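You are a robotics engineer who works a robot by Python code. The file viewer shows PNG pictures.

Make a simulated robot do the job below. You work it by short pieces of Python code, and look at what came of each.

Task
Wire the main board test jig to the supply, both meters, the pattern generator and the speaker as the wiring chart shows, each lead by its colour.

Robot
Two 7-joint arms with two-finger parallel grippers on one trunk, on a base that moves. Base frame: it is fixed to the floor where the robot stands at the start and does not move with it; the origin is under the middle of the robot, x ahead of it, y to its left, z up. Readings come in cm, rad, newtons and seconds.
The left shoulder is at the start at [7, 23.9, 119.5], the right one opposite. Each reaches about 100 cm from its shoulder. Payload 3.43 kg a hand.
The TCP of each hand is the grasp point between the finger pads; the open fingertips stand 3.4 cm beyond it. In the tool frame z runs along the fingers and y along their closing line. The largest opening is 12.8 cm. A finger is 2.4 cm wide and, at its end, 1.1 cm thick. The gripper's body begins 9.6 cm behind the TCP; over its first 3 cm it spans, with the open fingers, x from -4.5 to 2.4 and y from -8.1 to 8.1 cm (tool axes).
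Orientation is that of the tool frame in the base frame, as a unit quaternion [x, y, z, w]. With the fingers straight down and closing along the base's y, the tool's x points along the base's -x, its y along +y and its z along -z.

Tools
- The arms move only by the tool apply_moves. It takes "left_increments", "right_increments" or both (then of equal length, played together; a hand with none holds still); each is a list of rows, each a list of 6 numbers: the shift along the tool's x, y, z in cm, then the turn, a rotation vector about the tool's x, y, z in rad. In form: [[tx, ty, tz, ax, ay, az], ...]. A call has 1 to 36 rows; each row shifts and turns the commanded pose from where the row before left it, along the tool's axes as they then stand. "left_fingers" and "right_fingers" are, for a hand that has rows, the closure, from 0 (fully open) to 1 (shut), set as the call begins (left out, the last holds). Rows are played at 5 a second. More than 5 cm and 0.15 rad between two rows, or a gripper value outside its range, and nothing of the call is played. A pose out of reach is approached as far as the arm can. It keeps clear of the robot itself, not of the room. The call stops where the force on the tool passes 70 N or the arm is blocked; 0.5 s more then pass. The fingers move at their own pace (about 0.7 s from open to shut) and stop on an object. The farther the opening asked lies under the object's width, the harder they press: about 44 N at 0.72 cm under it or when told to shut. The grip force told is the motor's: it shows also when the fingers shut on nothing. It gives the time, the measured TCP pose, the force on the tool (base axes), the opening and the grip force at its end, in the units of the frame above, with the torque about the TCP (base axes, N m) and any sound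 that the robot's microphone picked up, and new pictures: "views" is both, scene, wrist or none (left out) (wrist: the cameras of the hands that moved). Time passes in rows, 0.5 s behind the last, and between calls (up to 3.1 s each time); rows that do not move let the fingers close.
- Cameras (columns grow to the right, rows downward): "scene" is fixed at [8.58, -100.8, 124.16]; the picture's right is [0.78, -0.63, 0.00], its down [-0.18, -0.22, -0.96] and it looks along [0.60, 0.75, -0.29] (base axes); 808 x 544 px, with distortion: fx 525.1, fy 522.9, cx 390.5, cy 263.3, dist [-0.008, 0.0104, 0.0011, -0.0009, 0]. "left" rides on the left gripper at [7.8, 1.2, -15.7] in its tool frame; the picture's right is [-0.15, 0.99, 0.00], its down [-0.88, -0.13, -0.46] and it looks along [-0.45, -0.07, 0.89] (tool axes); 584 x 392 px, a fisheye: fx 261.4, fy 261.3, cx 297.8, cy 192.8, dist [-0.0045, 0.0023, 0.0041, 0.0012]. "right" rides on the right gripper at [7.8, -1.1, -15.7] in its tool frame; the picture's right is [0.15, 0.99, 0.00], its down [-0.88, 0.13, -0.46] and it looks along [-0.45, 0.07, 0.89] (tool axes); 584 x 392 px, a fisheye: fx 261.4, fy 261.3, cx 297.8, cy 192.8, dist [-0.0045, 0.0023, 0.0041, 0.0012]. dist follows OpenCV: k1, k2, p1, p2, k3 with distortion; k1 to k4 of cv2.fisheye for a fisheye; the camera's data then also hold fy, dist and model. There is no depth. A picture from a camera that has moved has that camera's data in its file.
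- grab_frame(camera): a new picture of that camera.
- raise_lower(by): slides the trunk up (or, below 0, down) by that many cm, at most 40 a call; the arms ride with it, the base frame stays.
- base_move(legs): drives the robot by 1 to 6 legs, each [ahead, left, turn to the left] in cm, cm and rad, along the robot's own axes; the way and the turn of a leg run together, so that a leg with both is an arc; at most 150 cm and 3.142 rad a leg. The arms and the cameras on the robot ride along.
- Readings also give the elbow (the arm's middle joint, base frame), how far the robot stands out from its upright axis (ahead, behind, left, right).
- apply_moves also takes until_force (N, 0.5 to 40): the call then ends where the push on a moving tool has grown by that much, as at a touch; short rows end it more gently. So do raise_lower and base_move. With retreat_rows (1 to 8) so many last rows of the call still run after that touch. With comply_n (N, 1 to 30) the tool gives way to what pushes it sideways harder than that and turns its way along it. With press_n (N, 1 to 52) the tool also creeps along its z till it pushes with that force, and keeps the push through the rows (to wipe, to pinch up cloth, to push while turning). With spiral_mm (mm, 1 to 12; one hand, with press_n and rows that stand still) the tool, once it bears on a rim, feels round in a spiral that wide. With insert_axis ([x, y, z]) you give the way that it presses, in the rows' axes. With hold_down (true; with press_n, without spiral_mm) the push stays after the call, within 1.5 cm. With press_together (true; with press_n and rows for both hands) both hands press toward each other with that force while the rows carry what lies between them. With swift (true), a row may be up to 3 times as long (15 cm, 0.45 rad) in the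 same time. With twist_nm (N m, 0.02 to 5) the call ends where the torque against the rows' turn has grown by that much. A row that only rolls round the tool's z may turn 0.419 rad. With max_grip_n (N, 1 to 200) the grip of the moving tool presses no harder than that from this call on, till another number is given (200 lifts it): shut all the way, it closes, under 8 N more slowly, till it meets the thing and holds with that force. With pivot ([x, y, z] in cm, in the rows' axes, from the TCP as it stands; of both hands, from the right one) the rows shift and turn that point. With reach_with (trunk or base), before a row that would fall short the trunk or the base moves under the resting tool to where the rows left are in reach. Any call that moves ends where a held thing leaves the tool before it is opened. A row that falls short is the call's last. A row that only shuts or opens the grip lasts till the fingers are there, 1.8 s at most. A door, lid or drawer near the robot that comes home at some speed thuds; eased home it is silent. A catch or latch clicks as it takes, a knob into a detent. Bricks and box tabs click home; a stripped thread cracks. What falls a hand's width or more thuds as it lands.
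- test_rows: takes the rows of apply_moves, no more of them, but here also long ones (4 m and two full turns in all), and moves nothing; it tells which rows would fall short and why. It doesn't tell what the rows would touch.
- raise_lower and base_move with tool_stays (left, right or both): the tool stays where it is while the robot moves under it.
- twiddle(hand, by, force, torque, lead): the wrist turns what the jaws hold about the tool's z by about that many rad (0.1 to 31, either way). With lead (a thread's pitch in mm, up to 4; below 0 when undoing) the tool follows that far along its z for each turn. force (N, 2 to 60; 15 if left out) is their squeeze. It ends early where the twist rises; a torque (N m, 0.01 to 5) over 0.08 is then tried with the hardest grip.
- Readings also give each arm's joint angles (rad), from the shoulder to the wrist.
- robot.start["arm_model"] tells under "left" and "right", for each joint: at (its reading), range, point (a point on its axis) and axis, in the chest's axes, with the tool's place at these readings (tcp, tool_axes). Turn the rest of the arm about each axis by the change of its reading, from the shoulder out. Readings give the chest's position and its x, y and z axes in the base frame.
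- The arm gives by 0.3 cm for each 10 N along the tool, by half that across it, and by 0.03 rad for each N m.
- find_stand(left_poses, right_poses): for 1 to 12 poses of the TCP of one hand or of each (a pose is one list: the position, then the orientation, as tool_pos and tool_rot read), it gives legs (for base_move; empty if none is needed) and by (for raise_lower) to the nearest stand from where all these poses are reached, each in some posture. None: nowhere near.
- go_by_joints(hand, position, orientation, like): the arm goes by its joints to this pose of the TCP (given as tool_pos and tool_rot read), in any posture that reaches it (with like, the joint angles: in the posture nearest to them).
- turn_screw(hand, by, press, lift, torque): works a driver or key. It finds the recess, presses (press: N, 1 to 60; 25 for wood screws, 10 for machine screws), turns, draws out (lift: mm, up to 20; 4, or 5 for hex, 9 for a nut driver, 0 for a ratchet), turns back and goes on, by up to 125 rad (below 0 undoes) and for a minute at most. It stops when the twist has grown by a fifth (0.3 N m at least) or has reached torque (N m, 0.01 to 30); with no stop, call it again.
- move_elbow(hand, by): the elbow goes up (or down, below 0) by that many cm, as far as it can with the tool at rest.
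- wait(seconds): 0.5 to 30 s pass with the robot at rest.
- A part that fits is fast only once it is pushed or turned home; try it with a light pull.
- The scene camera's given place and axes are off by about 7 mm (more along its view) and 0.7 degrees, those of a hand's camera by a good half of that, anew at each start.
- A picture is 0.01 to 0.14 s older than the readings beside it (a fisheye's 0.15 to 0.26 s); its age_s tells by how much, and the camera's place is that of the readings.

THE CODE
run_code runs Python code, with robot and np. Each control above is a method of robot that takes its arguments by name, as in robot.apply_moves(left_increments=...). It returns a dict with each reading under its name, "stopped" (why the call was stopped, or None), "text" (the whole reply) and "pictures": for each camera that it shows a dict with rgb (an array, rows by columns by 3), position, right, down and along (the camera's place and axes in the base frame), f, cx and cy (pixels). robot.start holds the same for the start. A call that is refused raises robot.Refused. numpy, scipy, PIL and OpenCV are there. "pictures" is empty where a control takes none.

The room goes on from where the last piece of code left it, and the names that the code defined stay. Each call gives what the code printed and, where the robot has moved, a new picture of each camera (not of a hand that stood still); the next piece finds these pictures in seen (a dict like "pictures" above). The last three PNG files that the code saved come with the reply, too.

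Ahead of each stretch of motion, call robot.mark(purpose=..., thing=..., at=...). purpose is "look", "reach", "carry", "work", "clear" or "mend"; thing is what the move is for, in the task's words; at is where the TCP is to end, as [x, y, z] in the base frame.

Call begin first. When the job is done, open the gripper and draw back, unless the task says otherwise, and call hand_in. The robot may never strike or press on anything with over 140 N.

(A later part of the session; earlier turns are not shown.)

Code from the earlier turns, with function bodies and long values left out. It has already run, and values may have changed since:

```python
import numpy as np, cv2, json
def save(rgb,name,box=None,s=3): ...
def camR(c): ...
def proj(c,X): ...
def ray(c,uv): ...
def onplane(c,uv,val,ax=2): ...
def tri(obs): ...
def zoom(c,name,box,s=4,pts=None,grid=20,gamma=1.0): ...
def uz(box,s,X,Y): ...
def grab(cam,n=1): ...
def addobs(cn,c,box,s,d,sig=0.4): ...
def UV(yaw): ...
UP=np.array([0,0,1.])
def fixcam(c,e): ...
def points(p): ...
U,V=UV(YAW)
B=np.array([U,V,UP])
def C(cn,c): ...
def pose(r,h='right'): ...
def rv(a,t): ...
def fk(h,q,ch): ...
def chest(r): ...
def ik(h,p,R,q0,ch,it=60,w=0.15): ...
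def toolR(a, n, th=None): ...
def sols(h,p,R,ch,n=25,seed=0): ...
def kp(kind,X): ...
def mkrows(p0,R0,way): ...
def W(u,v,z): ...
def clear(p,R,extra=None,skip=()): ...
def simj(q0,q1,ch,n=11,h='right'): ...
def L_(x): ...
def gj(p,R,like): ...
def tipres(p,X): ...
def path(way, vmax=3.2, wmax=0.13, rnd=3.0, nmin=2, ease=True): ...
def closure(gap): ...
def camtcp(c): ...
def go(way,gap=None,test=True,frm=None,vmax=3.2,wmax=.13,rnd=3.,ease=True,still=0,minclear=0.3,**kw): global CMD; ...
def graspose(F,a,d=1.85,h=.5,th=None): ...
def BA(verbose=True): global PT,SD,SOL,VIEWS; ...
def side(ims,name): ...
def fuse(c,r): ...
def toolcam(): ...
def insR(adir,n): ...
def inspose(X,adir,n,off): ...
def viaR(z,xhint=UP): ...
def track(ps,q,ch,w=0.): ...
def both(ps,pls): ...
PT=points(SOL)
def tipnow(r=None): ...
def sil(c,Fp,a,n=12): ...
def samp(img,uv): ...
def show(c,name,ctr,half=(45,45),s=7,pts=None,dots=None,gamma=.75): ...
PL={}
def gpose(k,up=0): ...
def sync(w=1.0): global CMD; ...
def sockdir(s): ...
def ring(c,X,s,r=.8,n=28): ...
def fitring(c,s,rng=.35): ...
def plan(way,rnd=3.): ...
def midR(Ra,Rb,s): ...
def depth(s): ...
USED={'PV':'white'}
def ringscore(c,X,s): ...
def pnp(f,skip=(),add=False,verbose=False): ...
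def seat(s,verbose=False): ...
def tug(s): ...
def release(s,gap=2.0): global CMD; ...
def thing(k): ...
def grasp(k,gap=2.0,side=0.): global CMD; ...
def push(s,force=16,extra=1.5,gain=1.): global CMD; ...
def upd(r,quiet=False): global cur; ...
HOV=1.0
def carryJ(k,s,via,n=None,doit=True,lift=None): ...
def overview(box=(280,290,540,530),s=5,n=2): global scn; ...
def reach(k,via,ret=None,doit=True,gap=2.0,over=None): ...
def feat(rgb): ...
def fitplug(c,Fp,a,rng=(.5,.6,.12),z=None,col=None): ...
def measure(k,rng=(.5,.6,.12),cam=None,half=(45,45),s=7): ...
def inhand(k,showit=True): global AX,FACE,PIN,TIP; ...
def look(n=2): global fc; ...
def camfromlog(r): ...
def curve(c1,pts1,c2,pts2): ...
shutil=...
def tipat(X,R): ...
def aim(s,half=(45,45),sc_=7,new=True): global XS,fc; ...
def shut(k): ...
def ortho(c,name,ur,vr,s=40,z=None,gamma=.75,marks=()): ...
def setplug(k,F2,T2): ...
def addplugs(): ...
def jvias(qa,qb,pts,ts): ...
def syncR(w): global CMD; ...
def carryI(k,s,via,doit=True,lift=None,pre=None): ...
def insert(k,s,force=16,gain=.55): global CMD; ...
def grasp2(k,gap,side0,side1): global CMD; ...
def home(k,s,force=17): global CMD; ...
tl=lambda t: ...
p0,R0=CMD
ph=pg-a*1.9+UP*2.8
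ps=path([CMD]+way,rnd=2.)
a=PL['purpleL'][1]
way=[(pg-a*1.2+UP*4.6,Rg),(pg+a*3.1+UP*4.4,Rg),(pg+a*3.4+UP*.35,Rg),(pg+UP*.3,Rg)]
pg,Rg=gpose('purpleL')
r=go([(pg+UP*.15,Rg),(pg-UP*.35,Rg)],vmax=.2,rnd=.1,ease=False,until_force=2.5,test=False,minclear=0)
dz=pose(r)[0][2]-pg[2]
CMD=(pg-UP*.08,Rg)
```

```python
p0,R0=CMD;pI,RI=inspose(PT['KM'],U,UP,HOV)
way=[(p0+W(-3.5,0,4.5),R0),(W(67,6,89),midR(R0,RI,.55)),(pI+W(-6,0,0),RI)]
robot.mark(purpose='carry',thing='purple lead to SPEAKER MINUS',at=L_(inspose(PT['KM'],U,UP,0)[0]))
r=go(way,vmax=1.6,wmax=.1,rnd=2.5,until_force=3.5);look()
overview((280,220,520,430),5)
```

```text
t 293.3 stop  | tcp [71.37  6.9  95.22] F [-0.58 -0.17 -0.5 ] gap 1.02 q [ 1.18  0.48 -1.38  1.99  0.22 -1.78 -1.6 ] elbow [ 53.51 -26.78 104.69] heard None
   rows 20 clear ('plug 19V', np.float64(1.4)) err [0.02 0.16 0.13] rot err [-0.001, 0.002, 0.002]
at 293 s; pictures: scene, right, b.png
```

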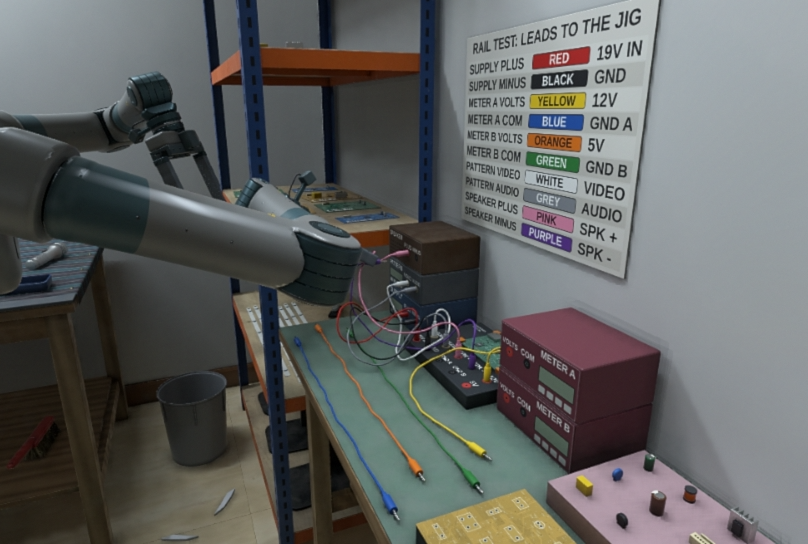

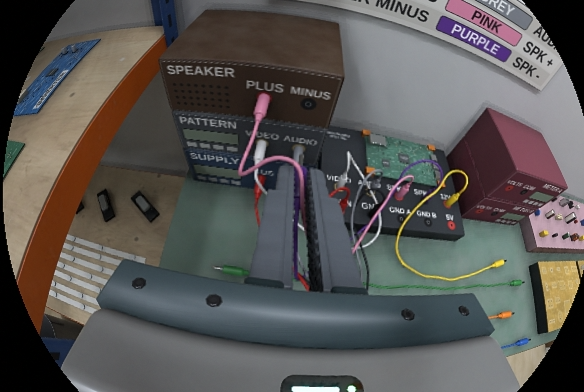

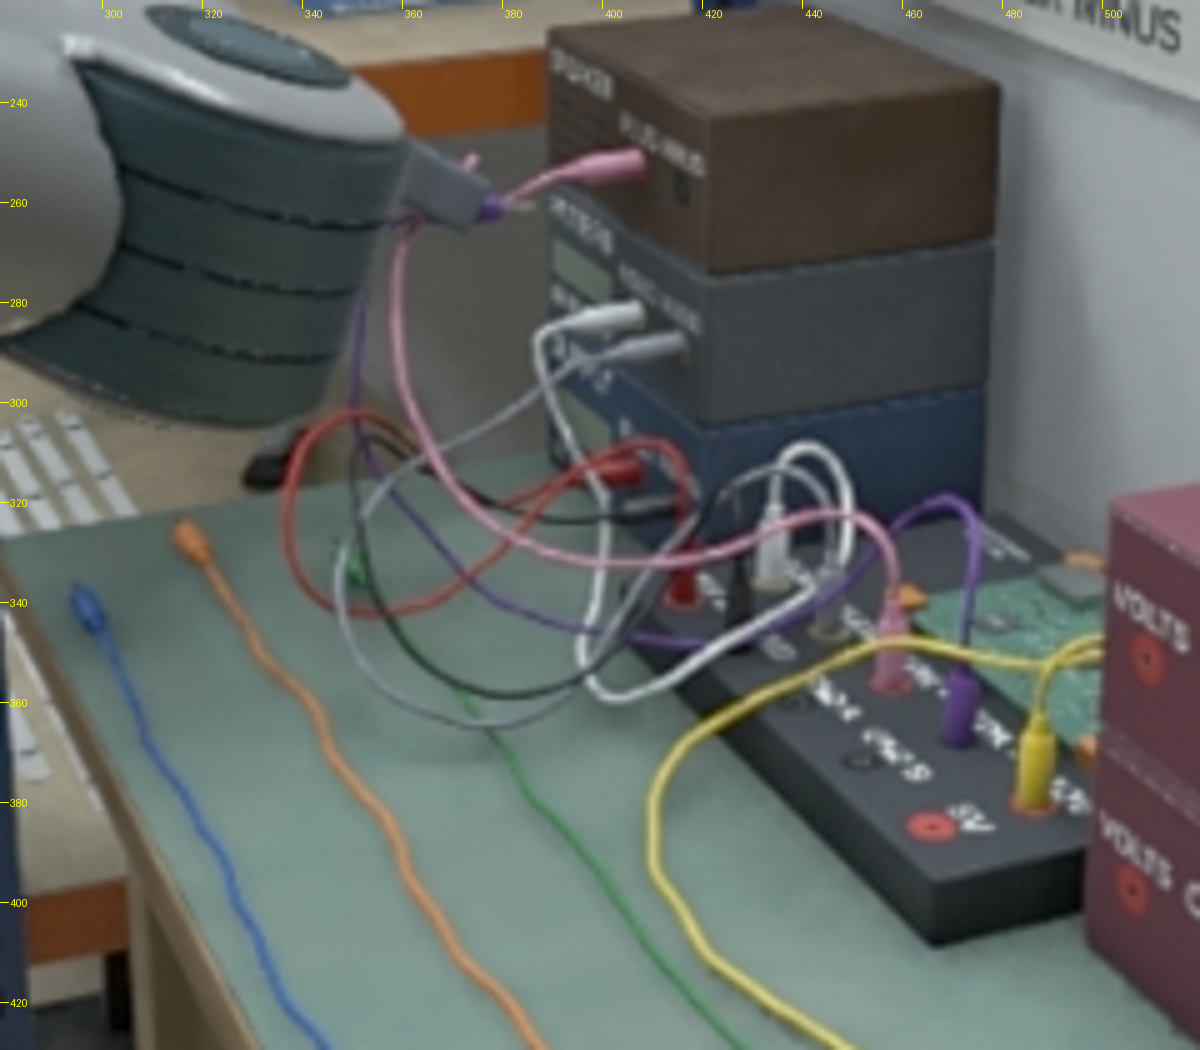

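```python
sync(.6)
r=go([(pI-U*3,RI),(pI,RI)],vmax=1.6,rnd=1.5,until_force=3.5);aim('KM',half=(60,55),sc_=5.5);print('   fused-cmd',B@(fc['p']-CMD[0]))
```

```text
t 296.2 stop  | tcp [77.29  6.65 95.06] F [-0.12 -0.66  0.7 ] gap 1.02 q [ 1.2   0.49 -1.37  1.82  0.25 -1.62 -1.66] elbow [ 53.86 -27.44 105.52] heard None
   rows 6 clear ('plug KP', np.float64(1.9)) err [-0.06 -0.08 -0.03] rot err [-0.0, 0.004, -0.0]
pnp ['KM', 'AV', 'AC', 'BC', 'GNDA', 'GNDB', '5V'] [-0.03  0.02 -0.04] rms px 0.20
KM ring off [ 0.02 -0.01  0.81] score [1.89 1.  ] dist 1.07 pin line misses by [-0.   -0.03 -0.12]
   fused-cmd [-0.06 -0.05 -0.08]
at 296 s; pictures: scene, right, a.png
```

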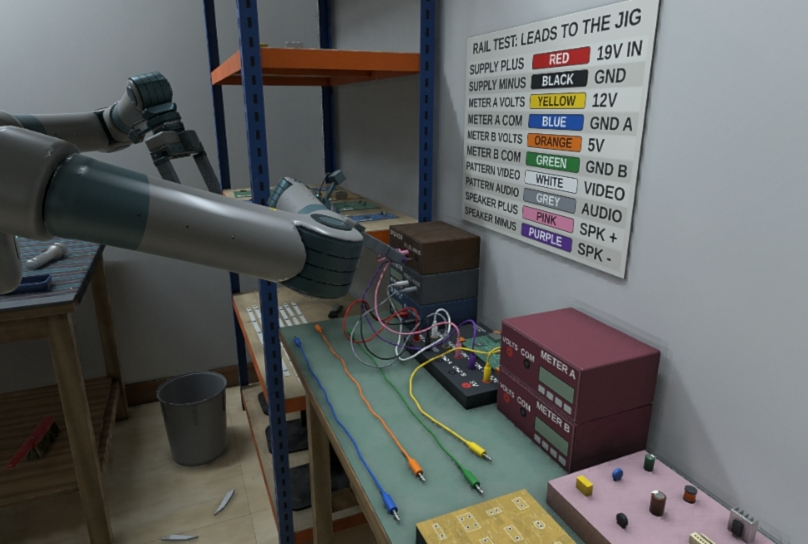

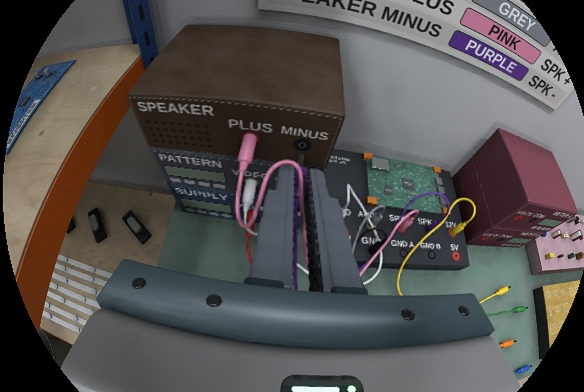

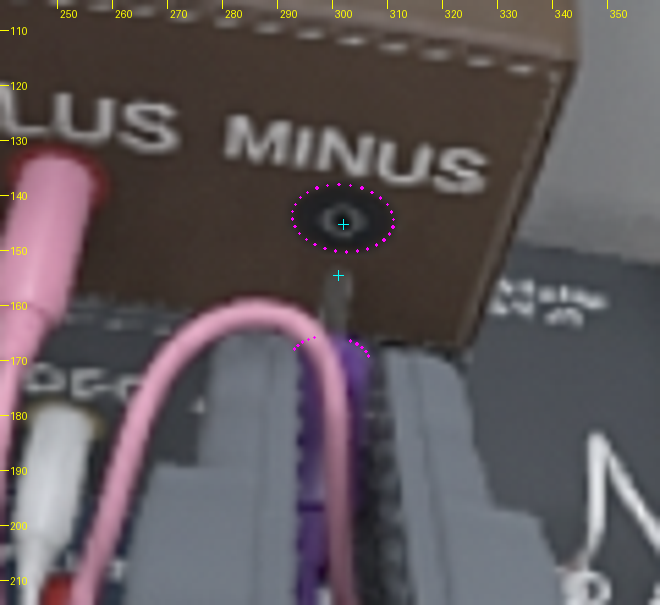

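```python
_ins=insert
def insert2(k,s,gain=.55):
    ok=_ins(k,s,force=18,gain=gain)
    if not ok and depth(s)>PIN-.3:
        r=home(k,s)
        if r.get('heard'): tug(s);USED[s]=k[:-1];addplugs();ok=True
    return ok
ok=insert2('purpleL','KM')
if ok: release('KM',gap=2.4);show(fc,'b.png',(295,195),half=(70,65),s=5)
```

```text
press 5.8 s:  it sank and bears again, or is held from two sides; the com | heard snap went [0.76 0.07 0.14] depth 1.58 of 1.60 F [-6.57 -0.69  1.4 ] gap 1.02
pnp: only []
KM face gap 0.01 [-0.01 -0.1  -0.07]
pull: from 6.6 stopped in row 10 (r now -1.8 heard None
pnp: only []
KM face gap 0.03 [-0.03 -0.02 -0.04]
released: gap 2.45 F [-0.54 -0.99 -0.2 ] None
at 306 s; pictures: scene, right, a.png, b.png
```

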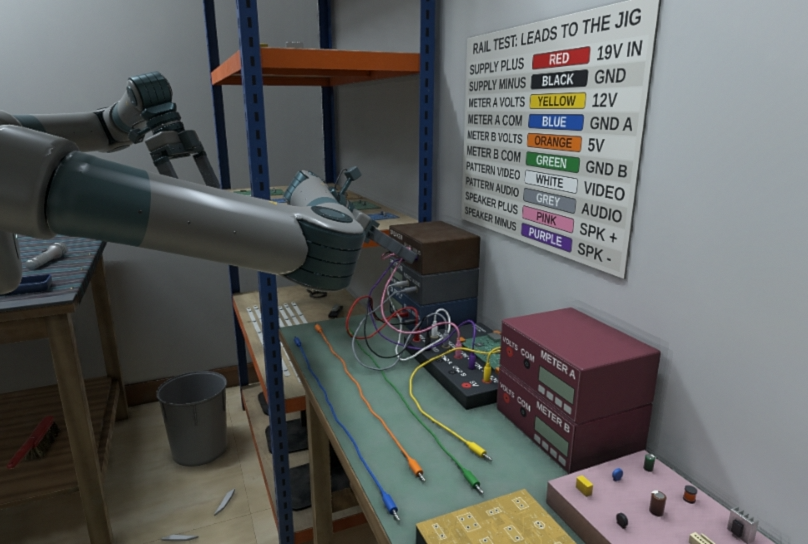

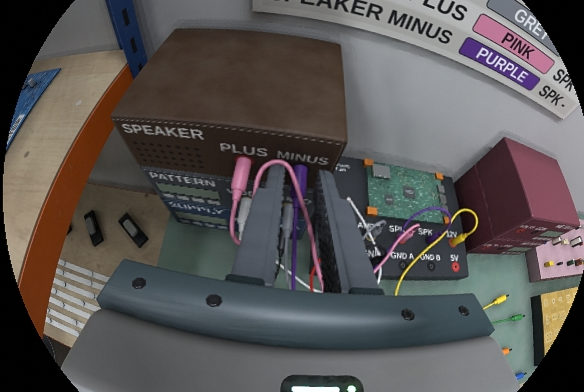

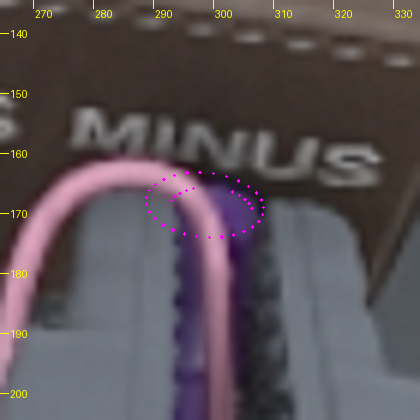

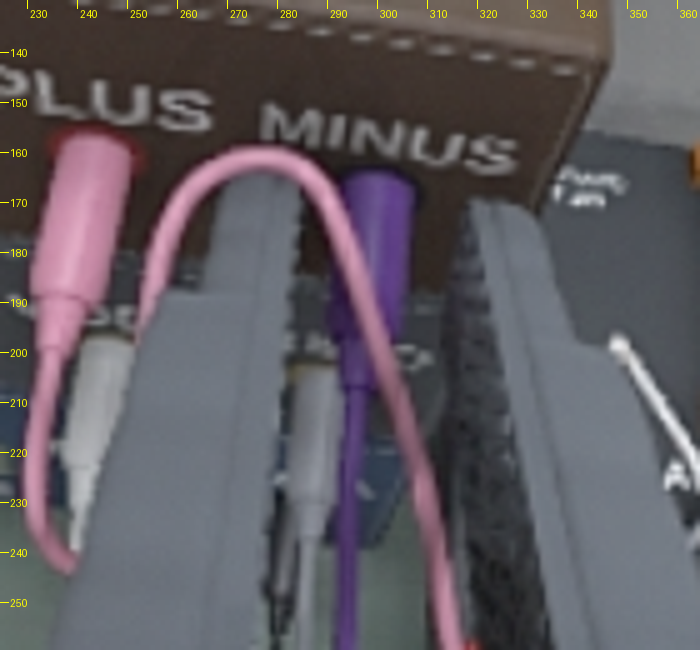

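```python
p0,R0=CMD;setplug('orangeL',(64.55,19.7),(64.5,16.9))
reach('orangeL',[(W(64,11,93),.5)],ret=W(-11,0,3.5),gap=2.4,over=UP*5)
overview((280,220,520,430),4)
```

```text
t 310.3 stop  | tcp [64.26 15.34 79.65] F [-0.82 -0.03  0.9 ] gap 2.45 q [ 1.51  0.53 -2.27  1.57  0.71  0.22 -2.44] elbow [ 55.51 -28.57 114.72] heard None
   rows 19 clear ('plug KM', np.float64(1.4)) err [-0.21 -0.26  0.27] rot err [-0.002, 0.018, -0.004]
orangeL moved by / score [ 0.05 -0.08  0.03  0.64] face [64.45 19.63 74.62] dir [-0.016, 1.0, 0.0]
at 310 s; pictures: scene, right, a.png, b.png
```

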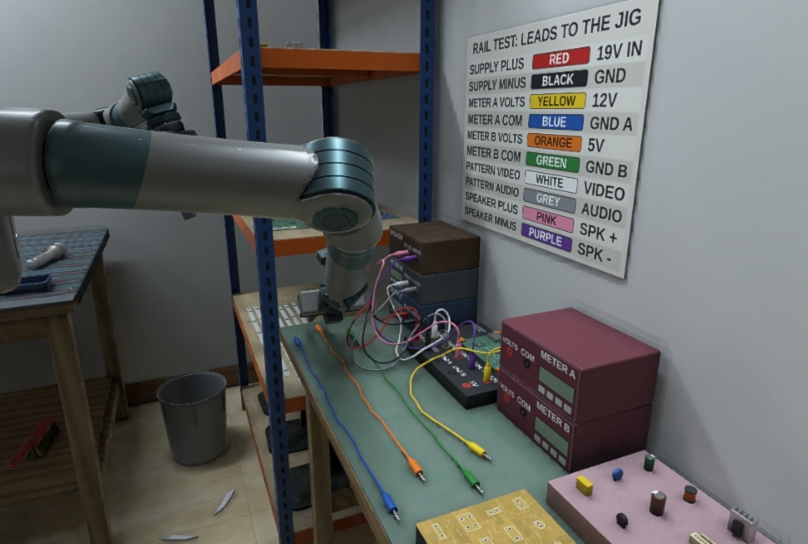

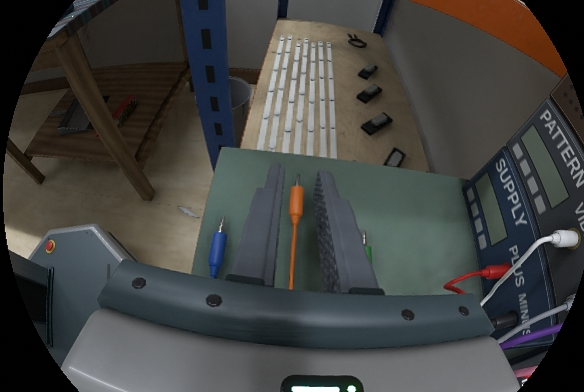

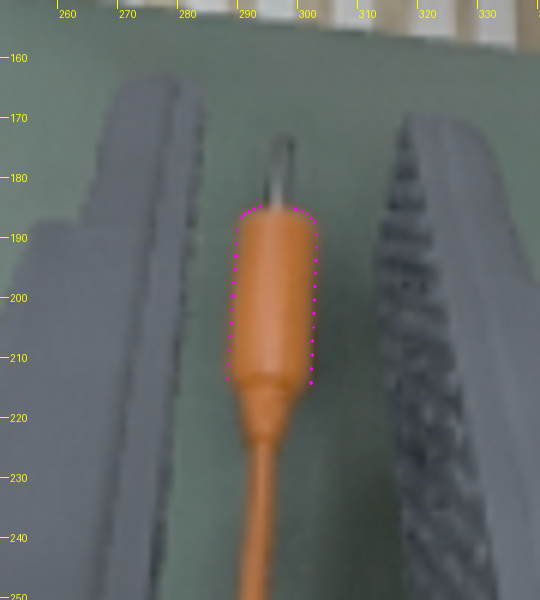

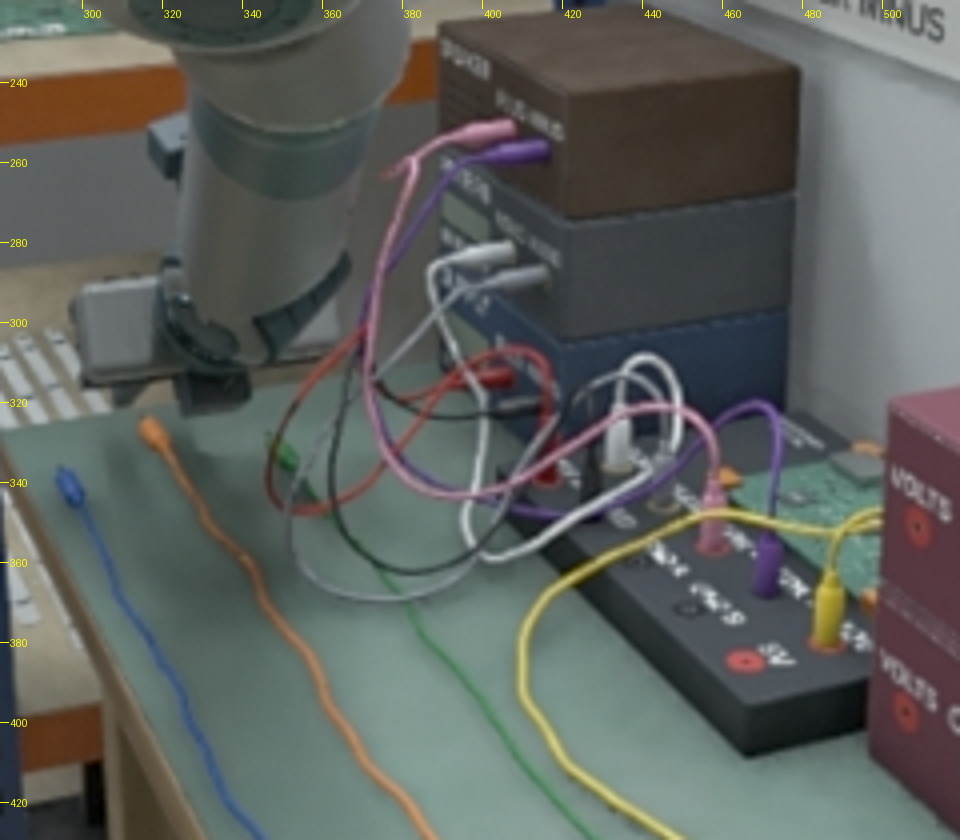

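```python
syncR(.8)
if grasp('orangeL',gap=2.4):
    nL=W(-.25,.968,0);nL/=np.linalg.norm(nL)
    carryJ('orangeL','5V',[(W(64,0,87),.35),(W(71,-17,89),.85)],n=nL,doit=False,lift=W(-.5,-1.5,5))
```

```text
t 313.0 stop stopped in row 9 (right hand): the force on the tool changed by as muc | tcp [64.27 15.6  76.83] F [-0.06  0.19  1.4 ] gap 2.43 q [ 1.46  0.5  -2.27  1.49  0.66  0.27 -2.44] elbow [ 55.68 -27.58 112.95] heard None
   rows 9 clear ('shelf', np.float64(5.4)) err [-0.25  0.08  0.2 ] rot err [-0.003, 0.001, -0.005]
gap 1.04 F [-0.53  0.37  1.5 ]
corner reading off by 0.02
in hand: shift -0.02 face [0.33 0.   4.71] ax [0.53 0.   0.85]
19 ('jig', np.float64(1.1))
[[ 1.48  0.5  -2.29  1.49  0.66  0.3  -2.43  0.  ]
 [ 1.88  0.49 -2.57  1.73  0.49  0.23 -2.12  5.86]
 [ 2.04  0.56 -2.57  1.78 -1.03  0.54 -0.71  3.52]
 [ 2.02  0.55 -2.57  1.67 -1.36  1.01 -0.6   0.03]
 [ 1.83  0.4  -2.57  1.23 -1.43  1.21 -0.81  0.  ]]
every row is in reach
at 314 s; pictures: scene, right, a.png
```

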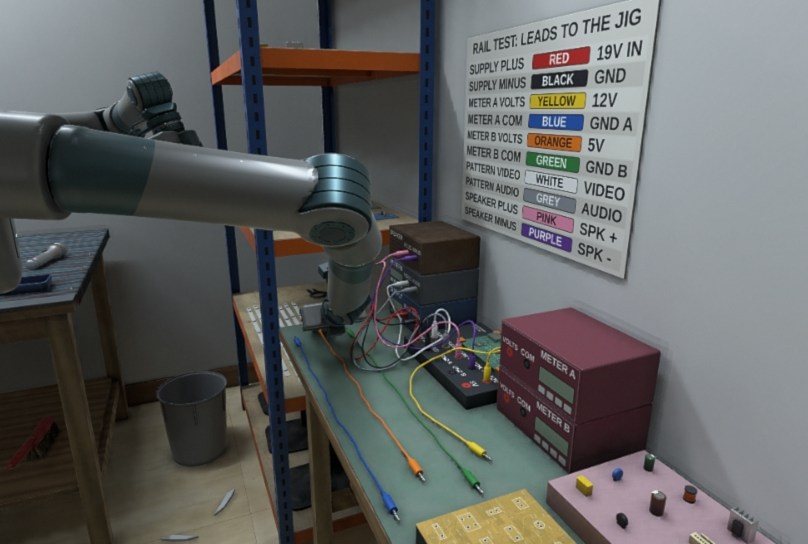

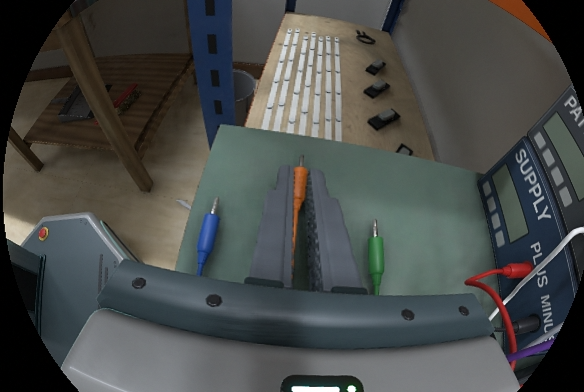

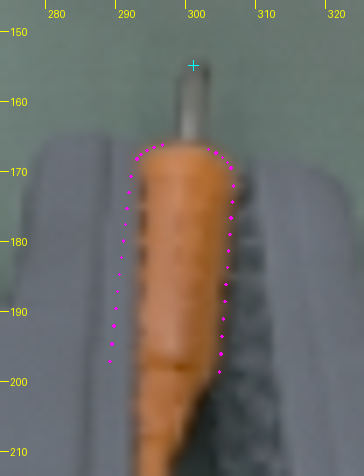

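```python
carryJ('orangeL','5V',[(W(62,0,87),.35),(W(70,-17,89),.85)],n=nL,lift=W(-1,-1.5,5))
```

```text
t 319.0 stop  | tcp [ 80.46 -19.56  83.77] F [-0.46 -0.55  0.2 ] gap 1.04 q [ 1.64  0.53 -2.17  1.23 -1.74  1.44 -0.79] elbow [ 55.63 -29.   119.37] heard None
   rows 22 clear ('plug 12V', np.float64(1.5)) err [-0.05 -0.07 -0.02] rot err [0.004, 0.002, 0.001]
pnp ['GNDA', 'GNDB', '5V'] [ 0.13 -0.01 -0.02] rms px 0.26
5V ring off [-0.02  0.    0.82] score [3.57 1.  ] dist 0.98 pin line misses by [ 0.12 -0.03  0.  ]
   fused-cmd [ 0.11 -0.04 -0.02]
at 319 s; pictures: scene, right, a.png
```

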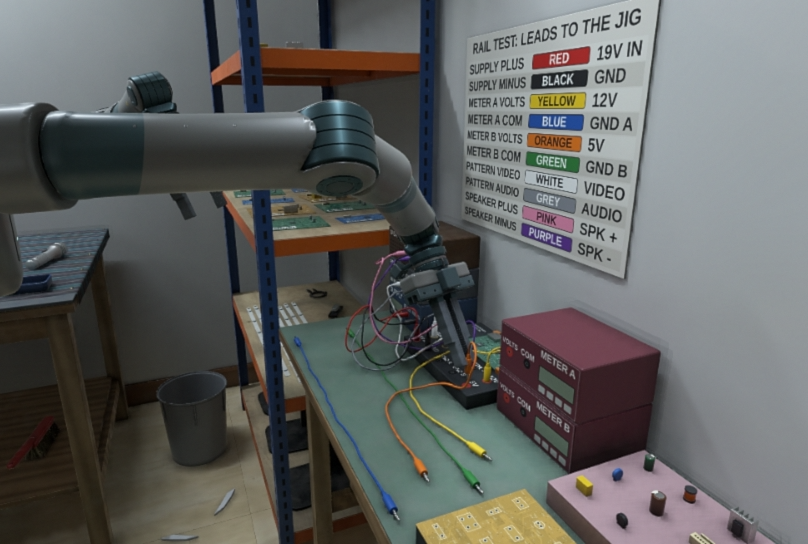

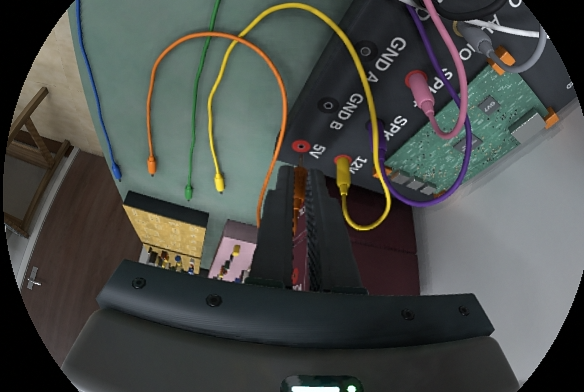

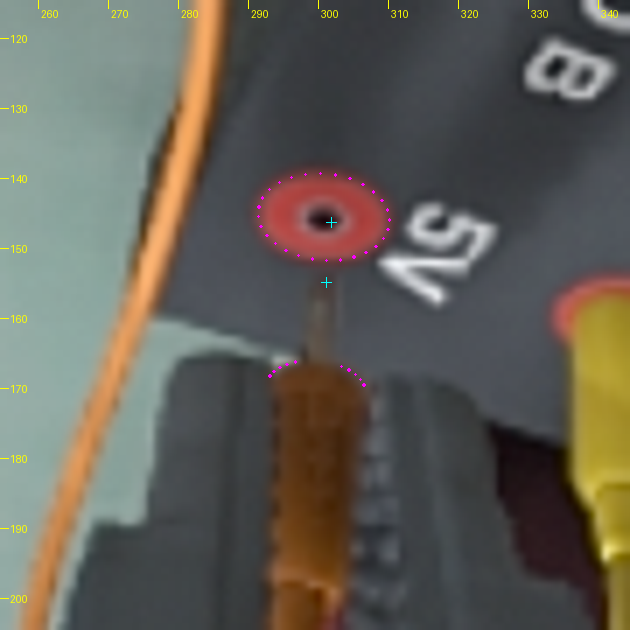

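```python
ok=insert2('orangeL','5V',gain=.7)
if ok: release('5V')
overview((280,260,540,530),4)
```

```text
press 5.1 s:  it sank and bears again, or is held from two sides; the com | heard snap went [-0.01  0.17 -0.71] depth 1.56 of 1.60 F [-1.27 -1.    4.6 ] gap 1.04
pnp: only ['GNDA', 'GNDB']
5V face gap 0.03 [-0.1   0.1   0.03]
pull: from 4.6 stopped in row 9 (ri now -3.6 heard None
pnp: only ['GNDA', 'GNDB']
5V face gap -0.03 [-0.13  0.07 -0.03]
released: gap 2.03 F [ 0.69 -0.21 -0.2 ] None
at 328 s; pictures: scene, right, a.png, b.png
```

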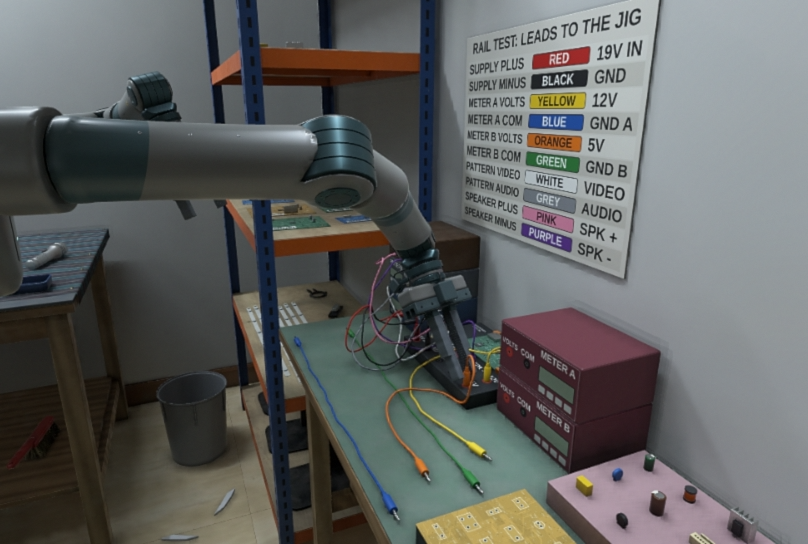

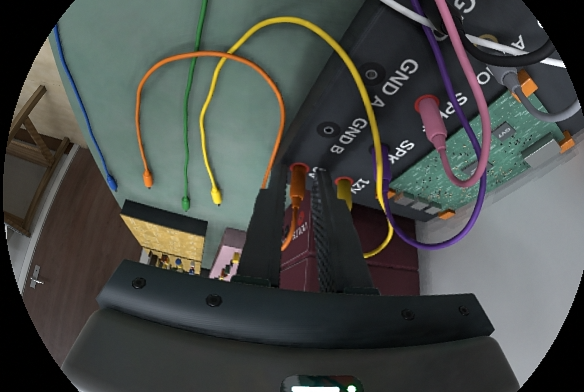

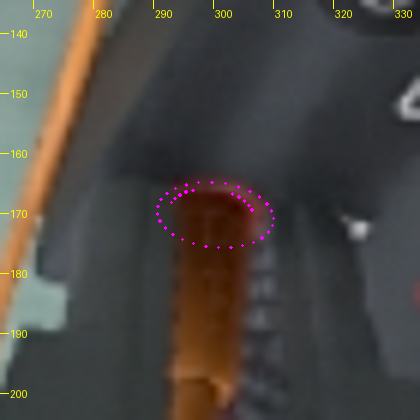

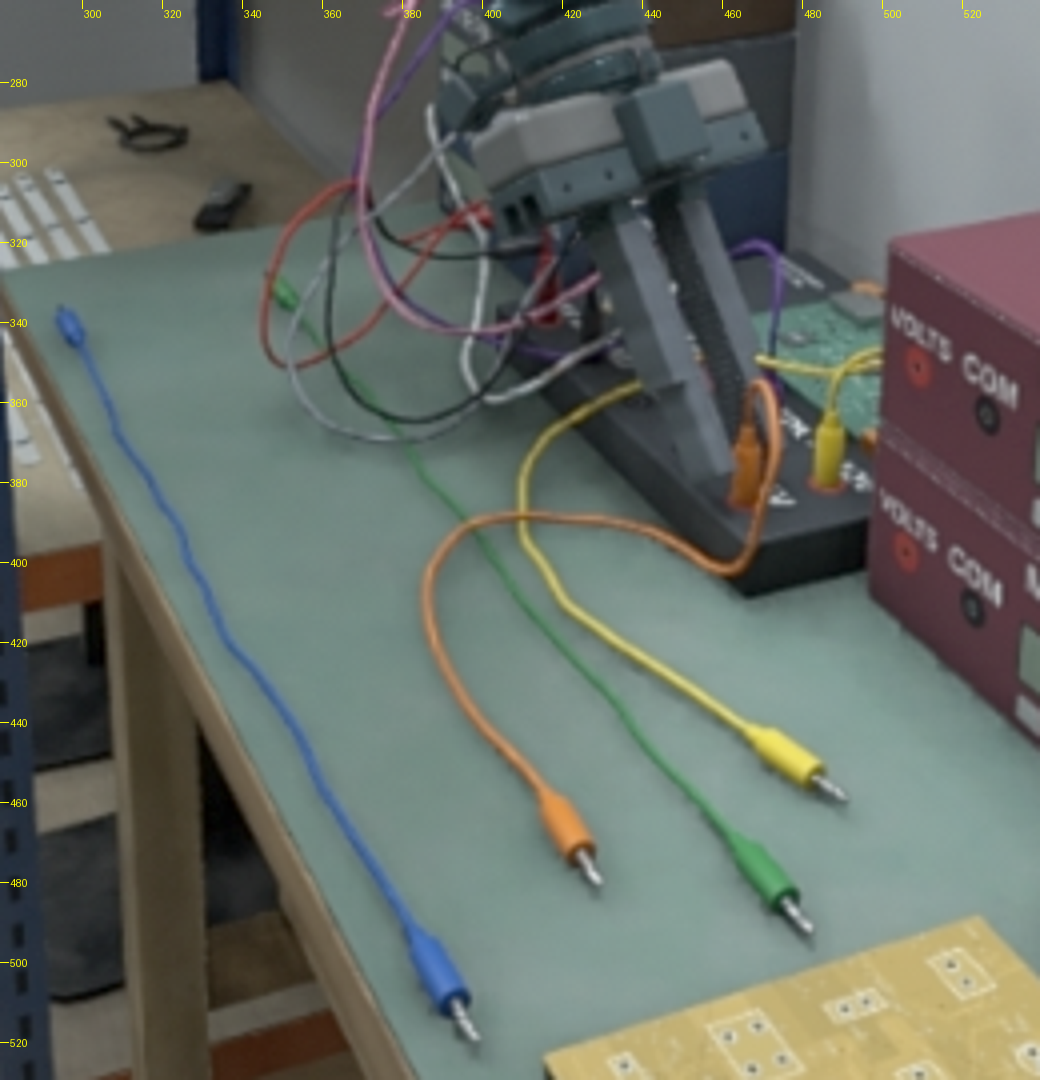

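```python
setplug('greenL',(70.65,14.45),(70.68,11.65))
p0,R0=CMD;ph,Rh=gpose('greenL',2.5)
way=[(p0+W(-1.5,1.5,8.5),R0),(W(63,-6,89),midR(R0,Rh,.5)),(ph+W(-9,0,2.5),Rh),(ph+W(-3,0,0.3),Rh),(ph,Rh)]
robot.mark(purpose='reach',thing=thing('greenL'),at=L_(gpose('greenL')[0]))
r=go(way,gap=2.0,minclear=0.2,rnd=2.5,vmax=2.8);measure('greenL',half=(45,50),s=6)
overview((280,220,520,430),4)
```

```text
t 332.6 stop  | tcp [70.57 10.22 78.92] F [-0.15  0.16 -0.9 ] gap 2.03 q [ 1.03  0.66 -1.4   1.34 -1.01  0.63 -1.19] elbow [ 50.06 -35.14 101.53] heard None
   rows 22 clear ('plug 5V', np.float64(1.2)) err [-0.12 -0.14 -0.46] rot err [-0.009, -0.001, -0.003]
greenL moved by / score [-0.01  0.04 -0.    0.53] face [70.67 14.49 74.62] dir [-0.007, 1.0, 0.0]
at 333 s; pictures: scene, right, a.png, b.png
```

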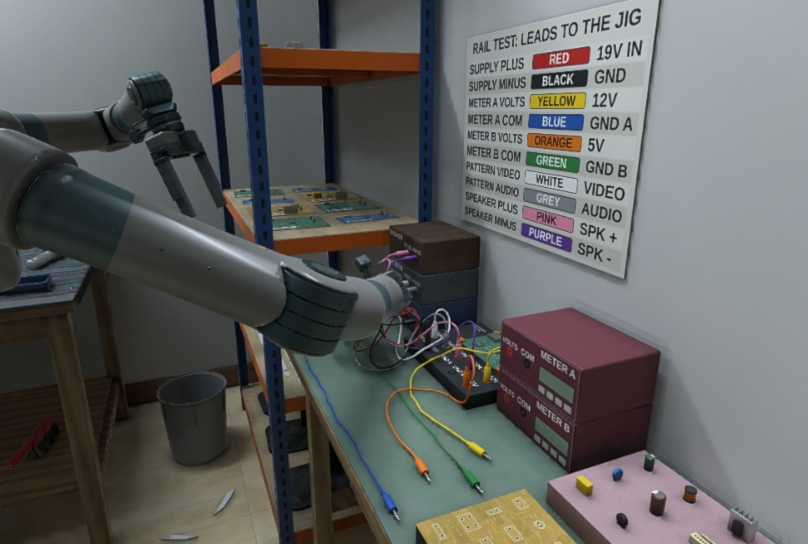

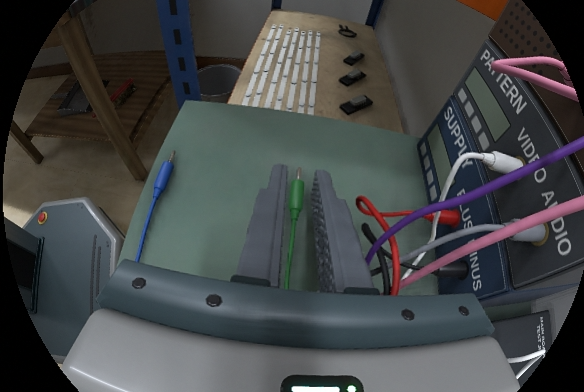

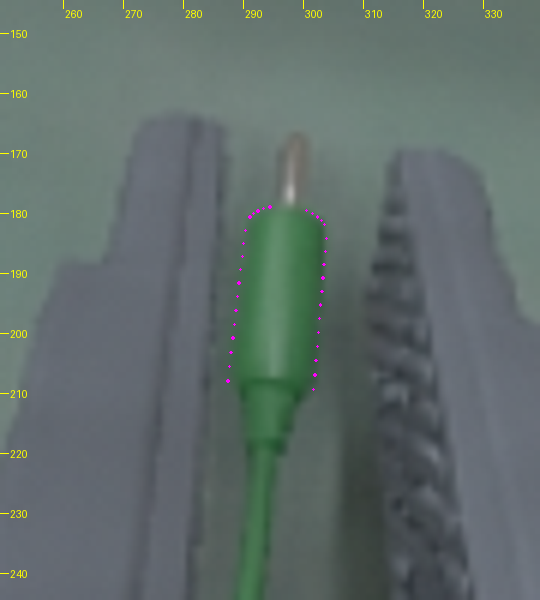

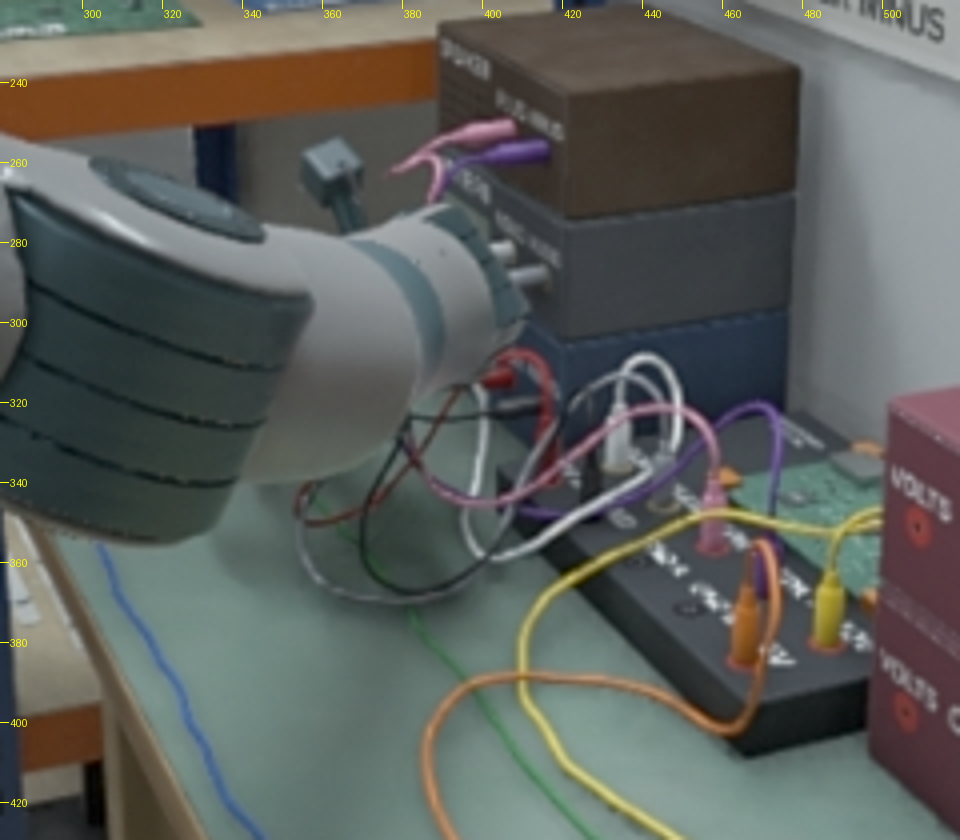

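```python
syncR(.7)
if grasp('greenL'):
    shutil.copy('a.png','b.png')
    nL=W(-.42,.907,0);nL/=np.linalg.norm(nL)
    carryJ('greenL','GNDB',[(W(61.5,3,84),.2),(W(64,-10,89),.7),(W(73,-14.5,89.5),.95)],n=nL,lift=W(-3,0,3))
```

```text
t 334.9 stop stopped in row 8 (right hand): the force on the tool changed by as muc | tcp [70.57 10.41 76.85] F [-0.89 -0.16  1.5 ] gap 2.03 q [ 0.99  0.63 -1.37  1.29 -1.    0.64 -1.25] elbow [ 49.34 -34.18  99.85] heard None
   rows 8 clear ('plug 19V', np.float64(3.1)) err [-0.12  0.02  0.22] rot err [-0.003, -0.004, 0.002]
gap 1.02 F [-0.86 -0.25  1.  ]
corner reading off by 0.08
in hand: shift 0.0 face [0.26 0.   4.59] ax [0.53 0.   0.85]
t 340.5 stop  | tcp [ 80.06 -14.33  83.8 ] F [-0.48 -0.14  0.2 ] gap 1.02 q [ 1.62  0.48 -2.13  1.29 -1.83  1.42 -0.83] elbow [ 56.15 -26.59 119.92] heard None
   rows 22 clear ('plug SPK-', np.float64(1.5)) err [-0.06  0.09  0.16] rot err [-0.008, -0.002, -0.0]
pnp: only ['GNDA', 'GNDB']
ring hidden: using the model
GNDB ring off [0.  0.  0.8] score [2.1 1. ] dist 1.25 pin line misses by [0.02 0.05 0.  ]
   fused-cmd [-0.    0.09  0.23]
at 340 s; pictures: scene, right, b.png, a.png
```

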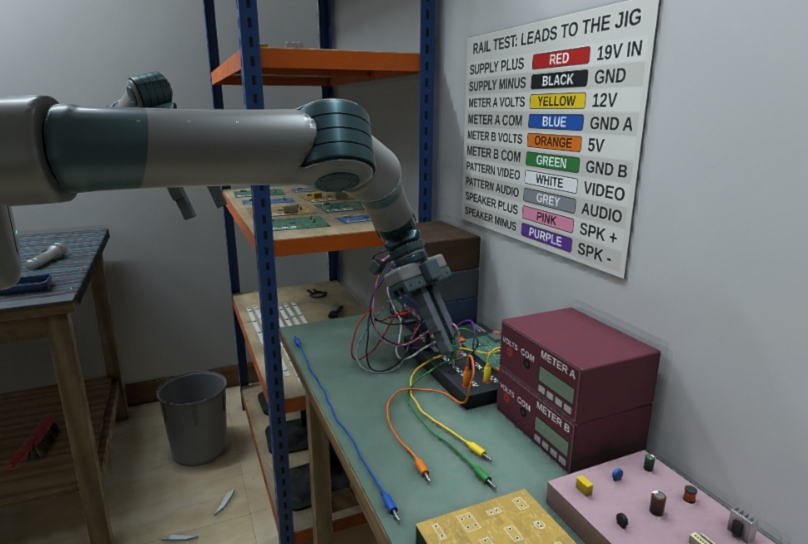

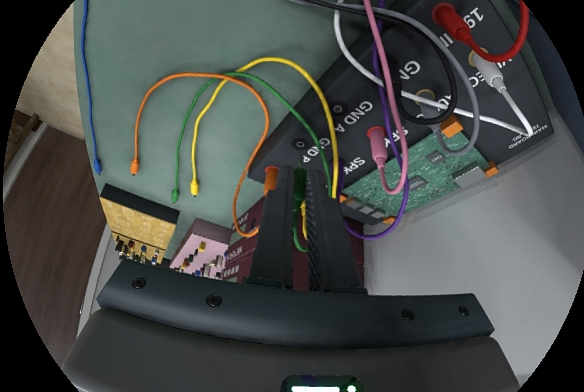

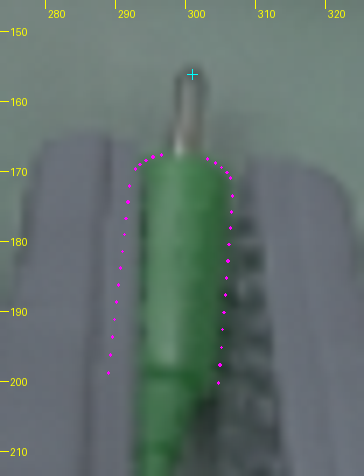

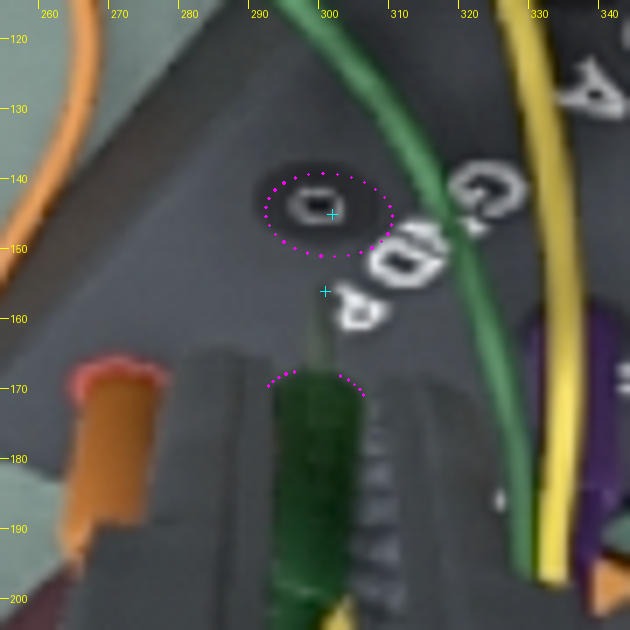

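```python
c=C('right',fc);XS,x=fitring(c,'GNDB',.35);print(x)
ok=insert2('greenL','GNDB',gain=.65)
if ok: release('GNDB')
overview((280,260,540,530),4)
```

```text
[-0.23  0.1   0.8 ]
press 4.0 s:  it sank and bears again, or is held from two sides; the com | heard snap went [ 0.02  0.19 -1.18] depth 1.58 of 1.60 F [-1.32  0.24  4.3 ] gap 1.02
pnp: only ['GNDA']
GNDB face gap 0.01 [-0.09  0.01  0.01]
pull: from 4.3 stopped in row 8 (ri now -4.1 heard None
pnp: only ['GNDA']
GNDB face gap 0.01 [-0.07 -0.05  0.01]
released: gap 2.03 F [ 0.56  0.58 -1.  ] None
at 349 s; pictures: scene, right, a.png, b.png
```

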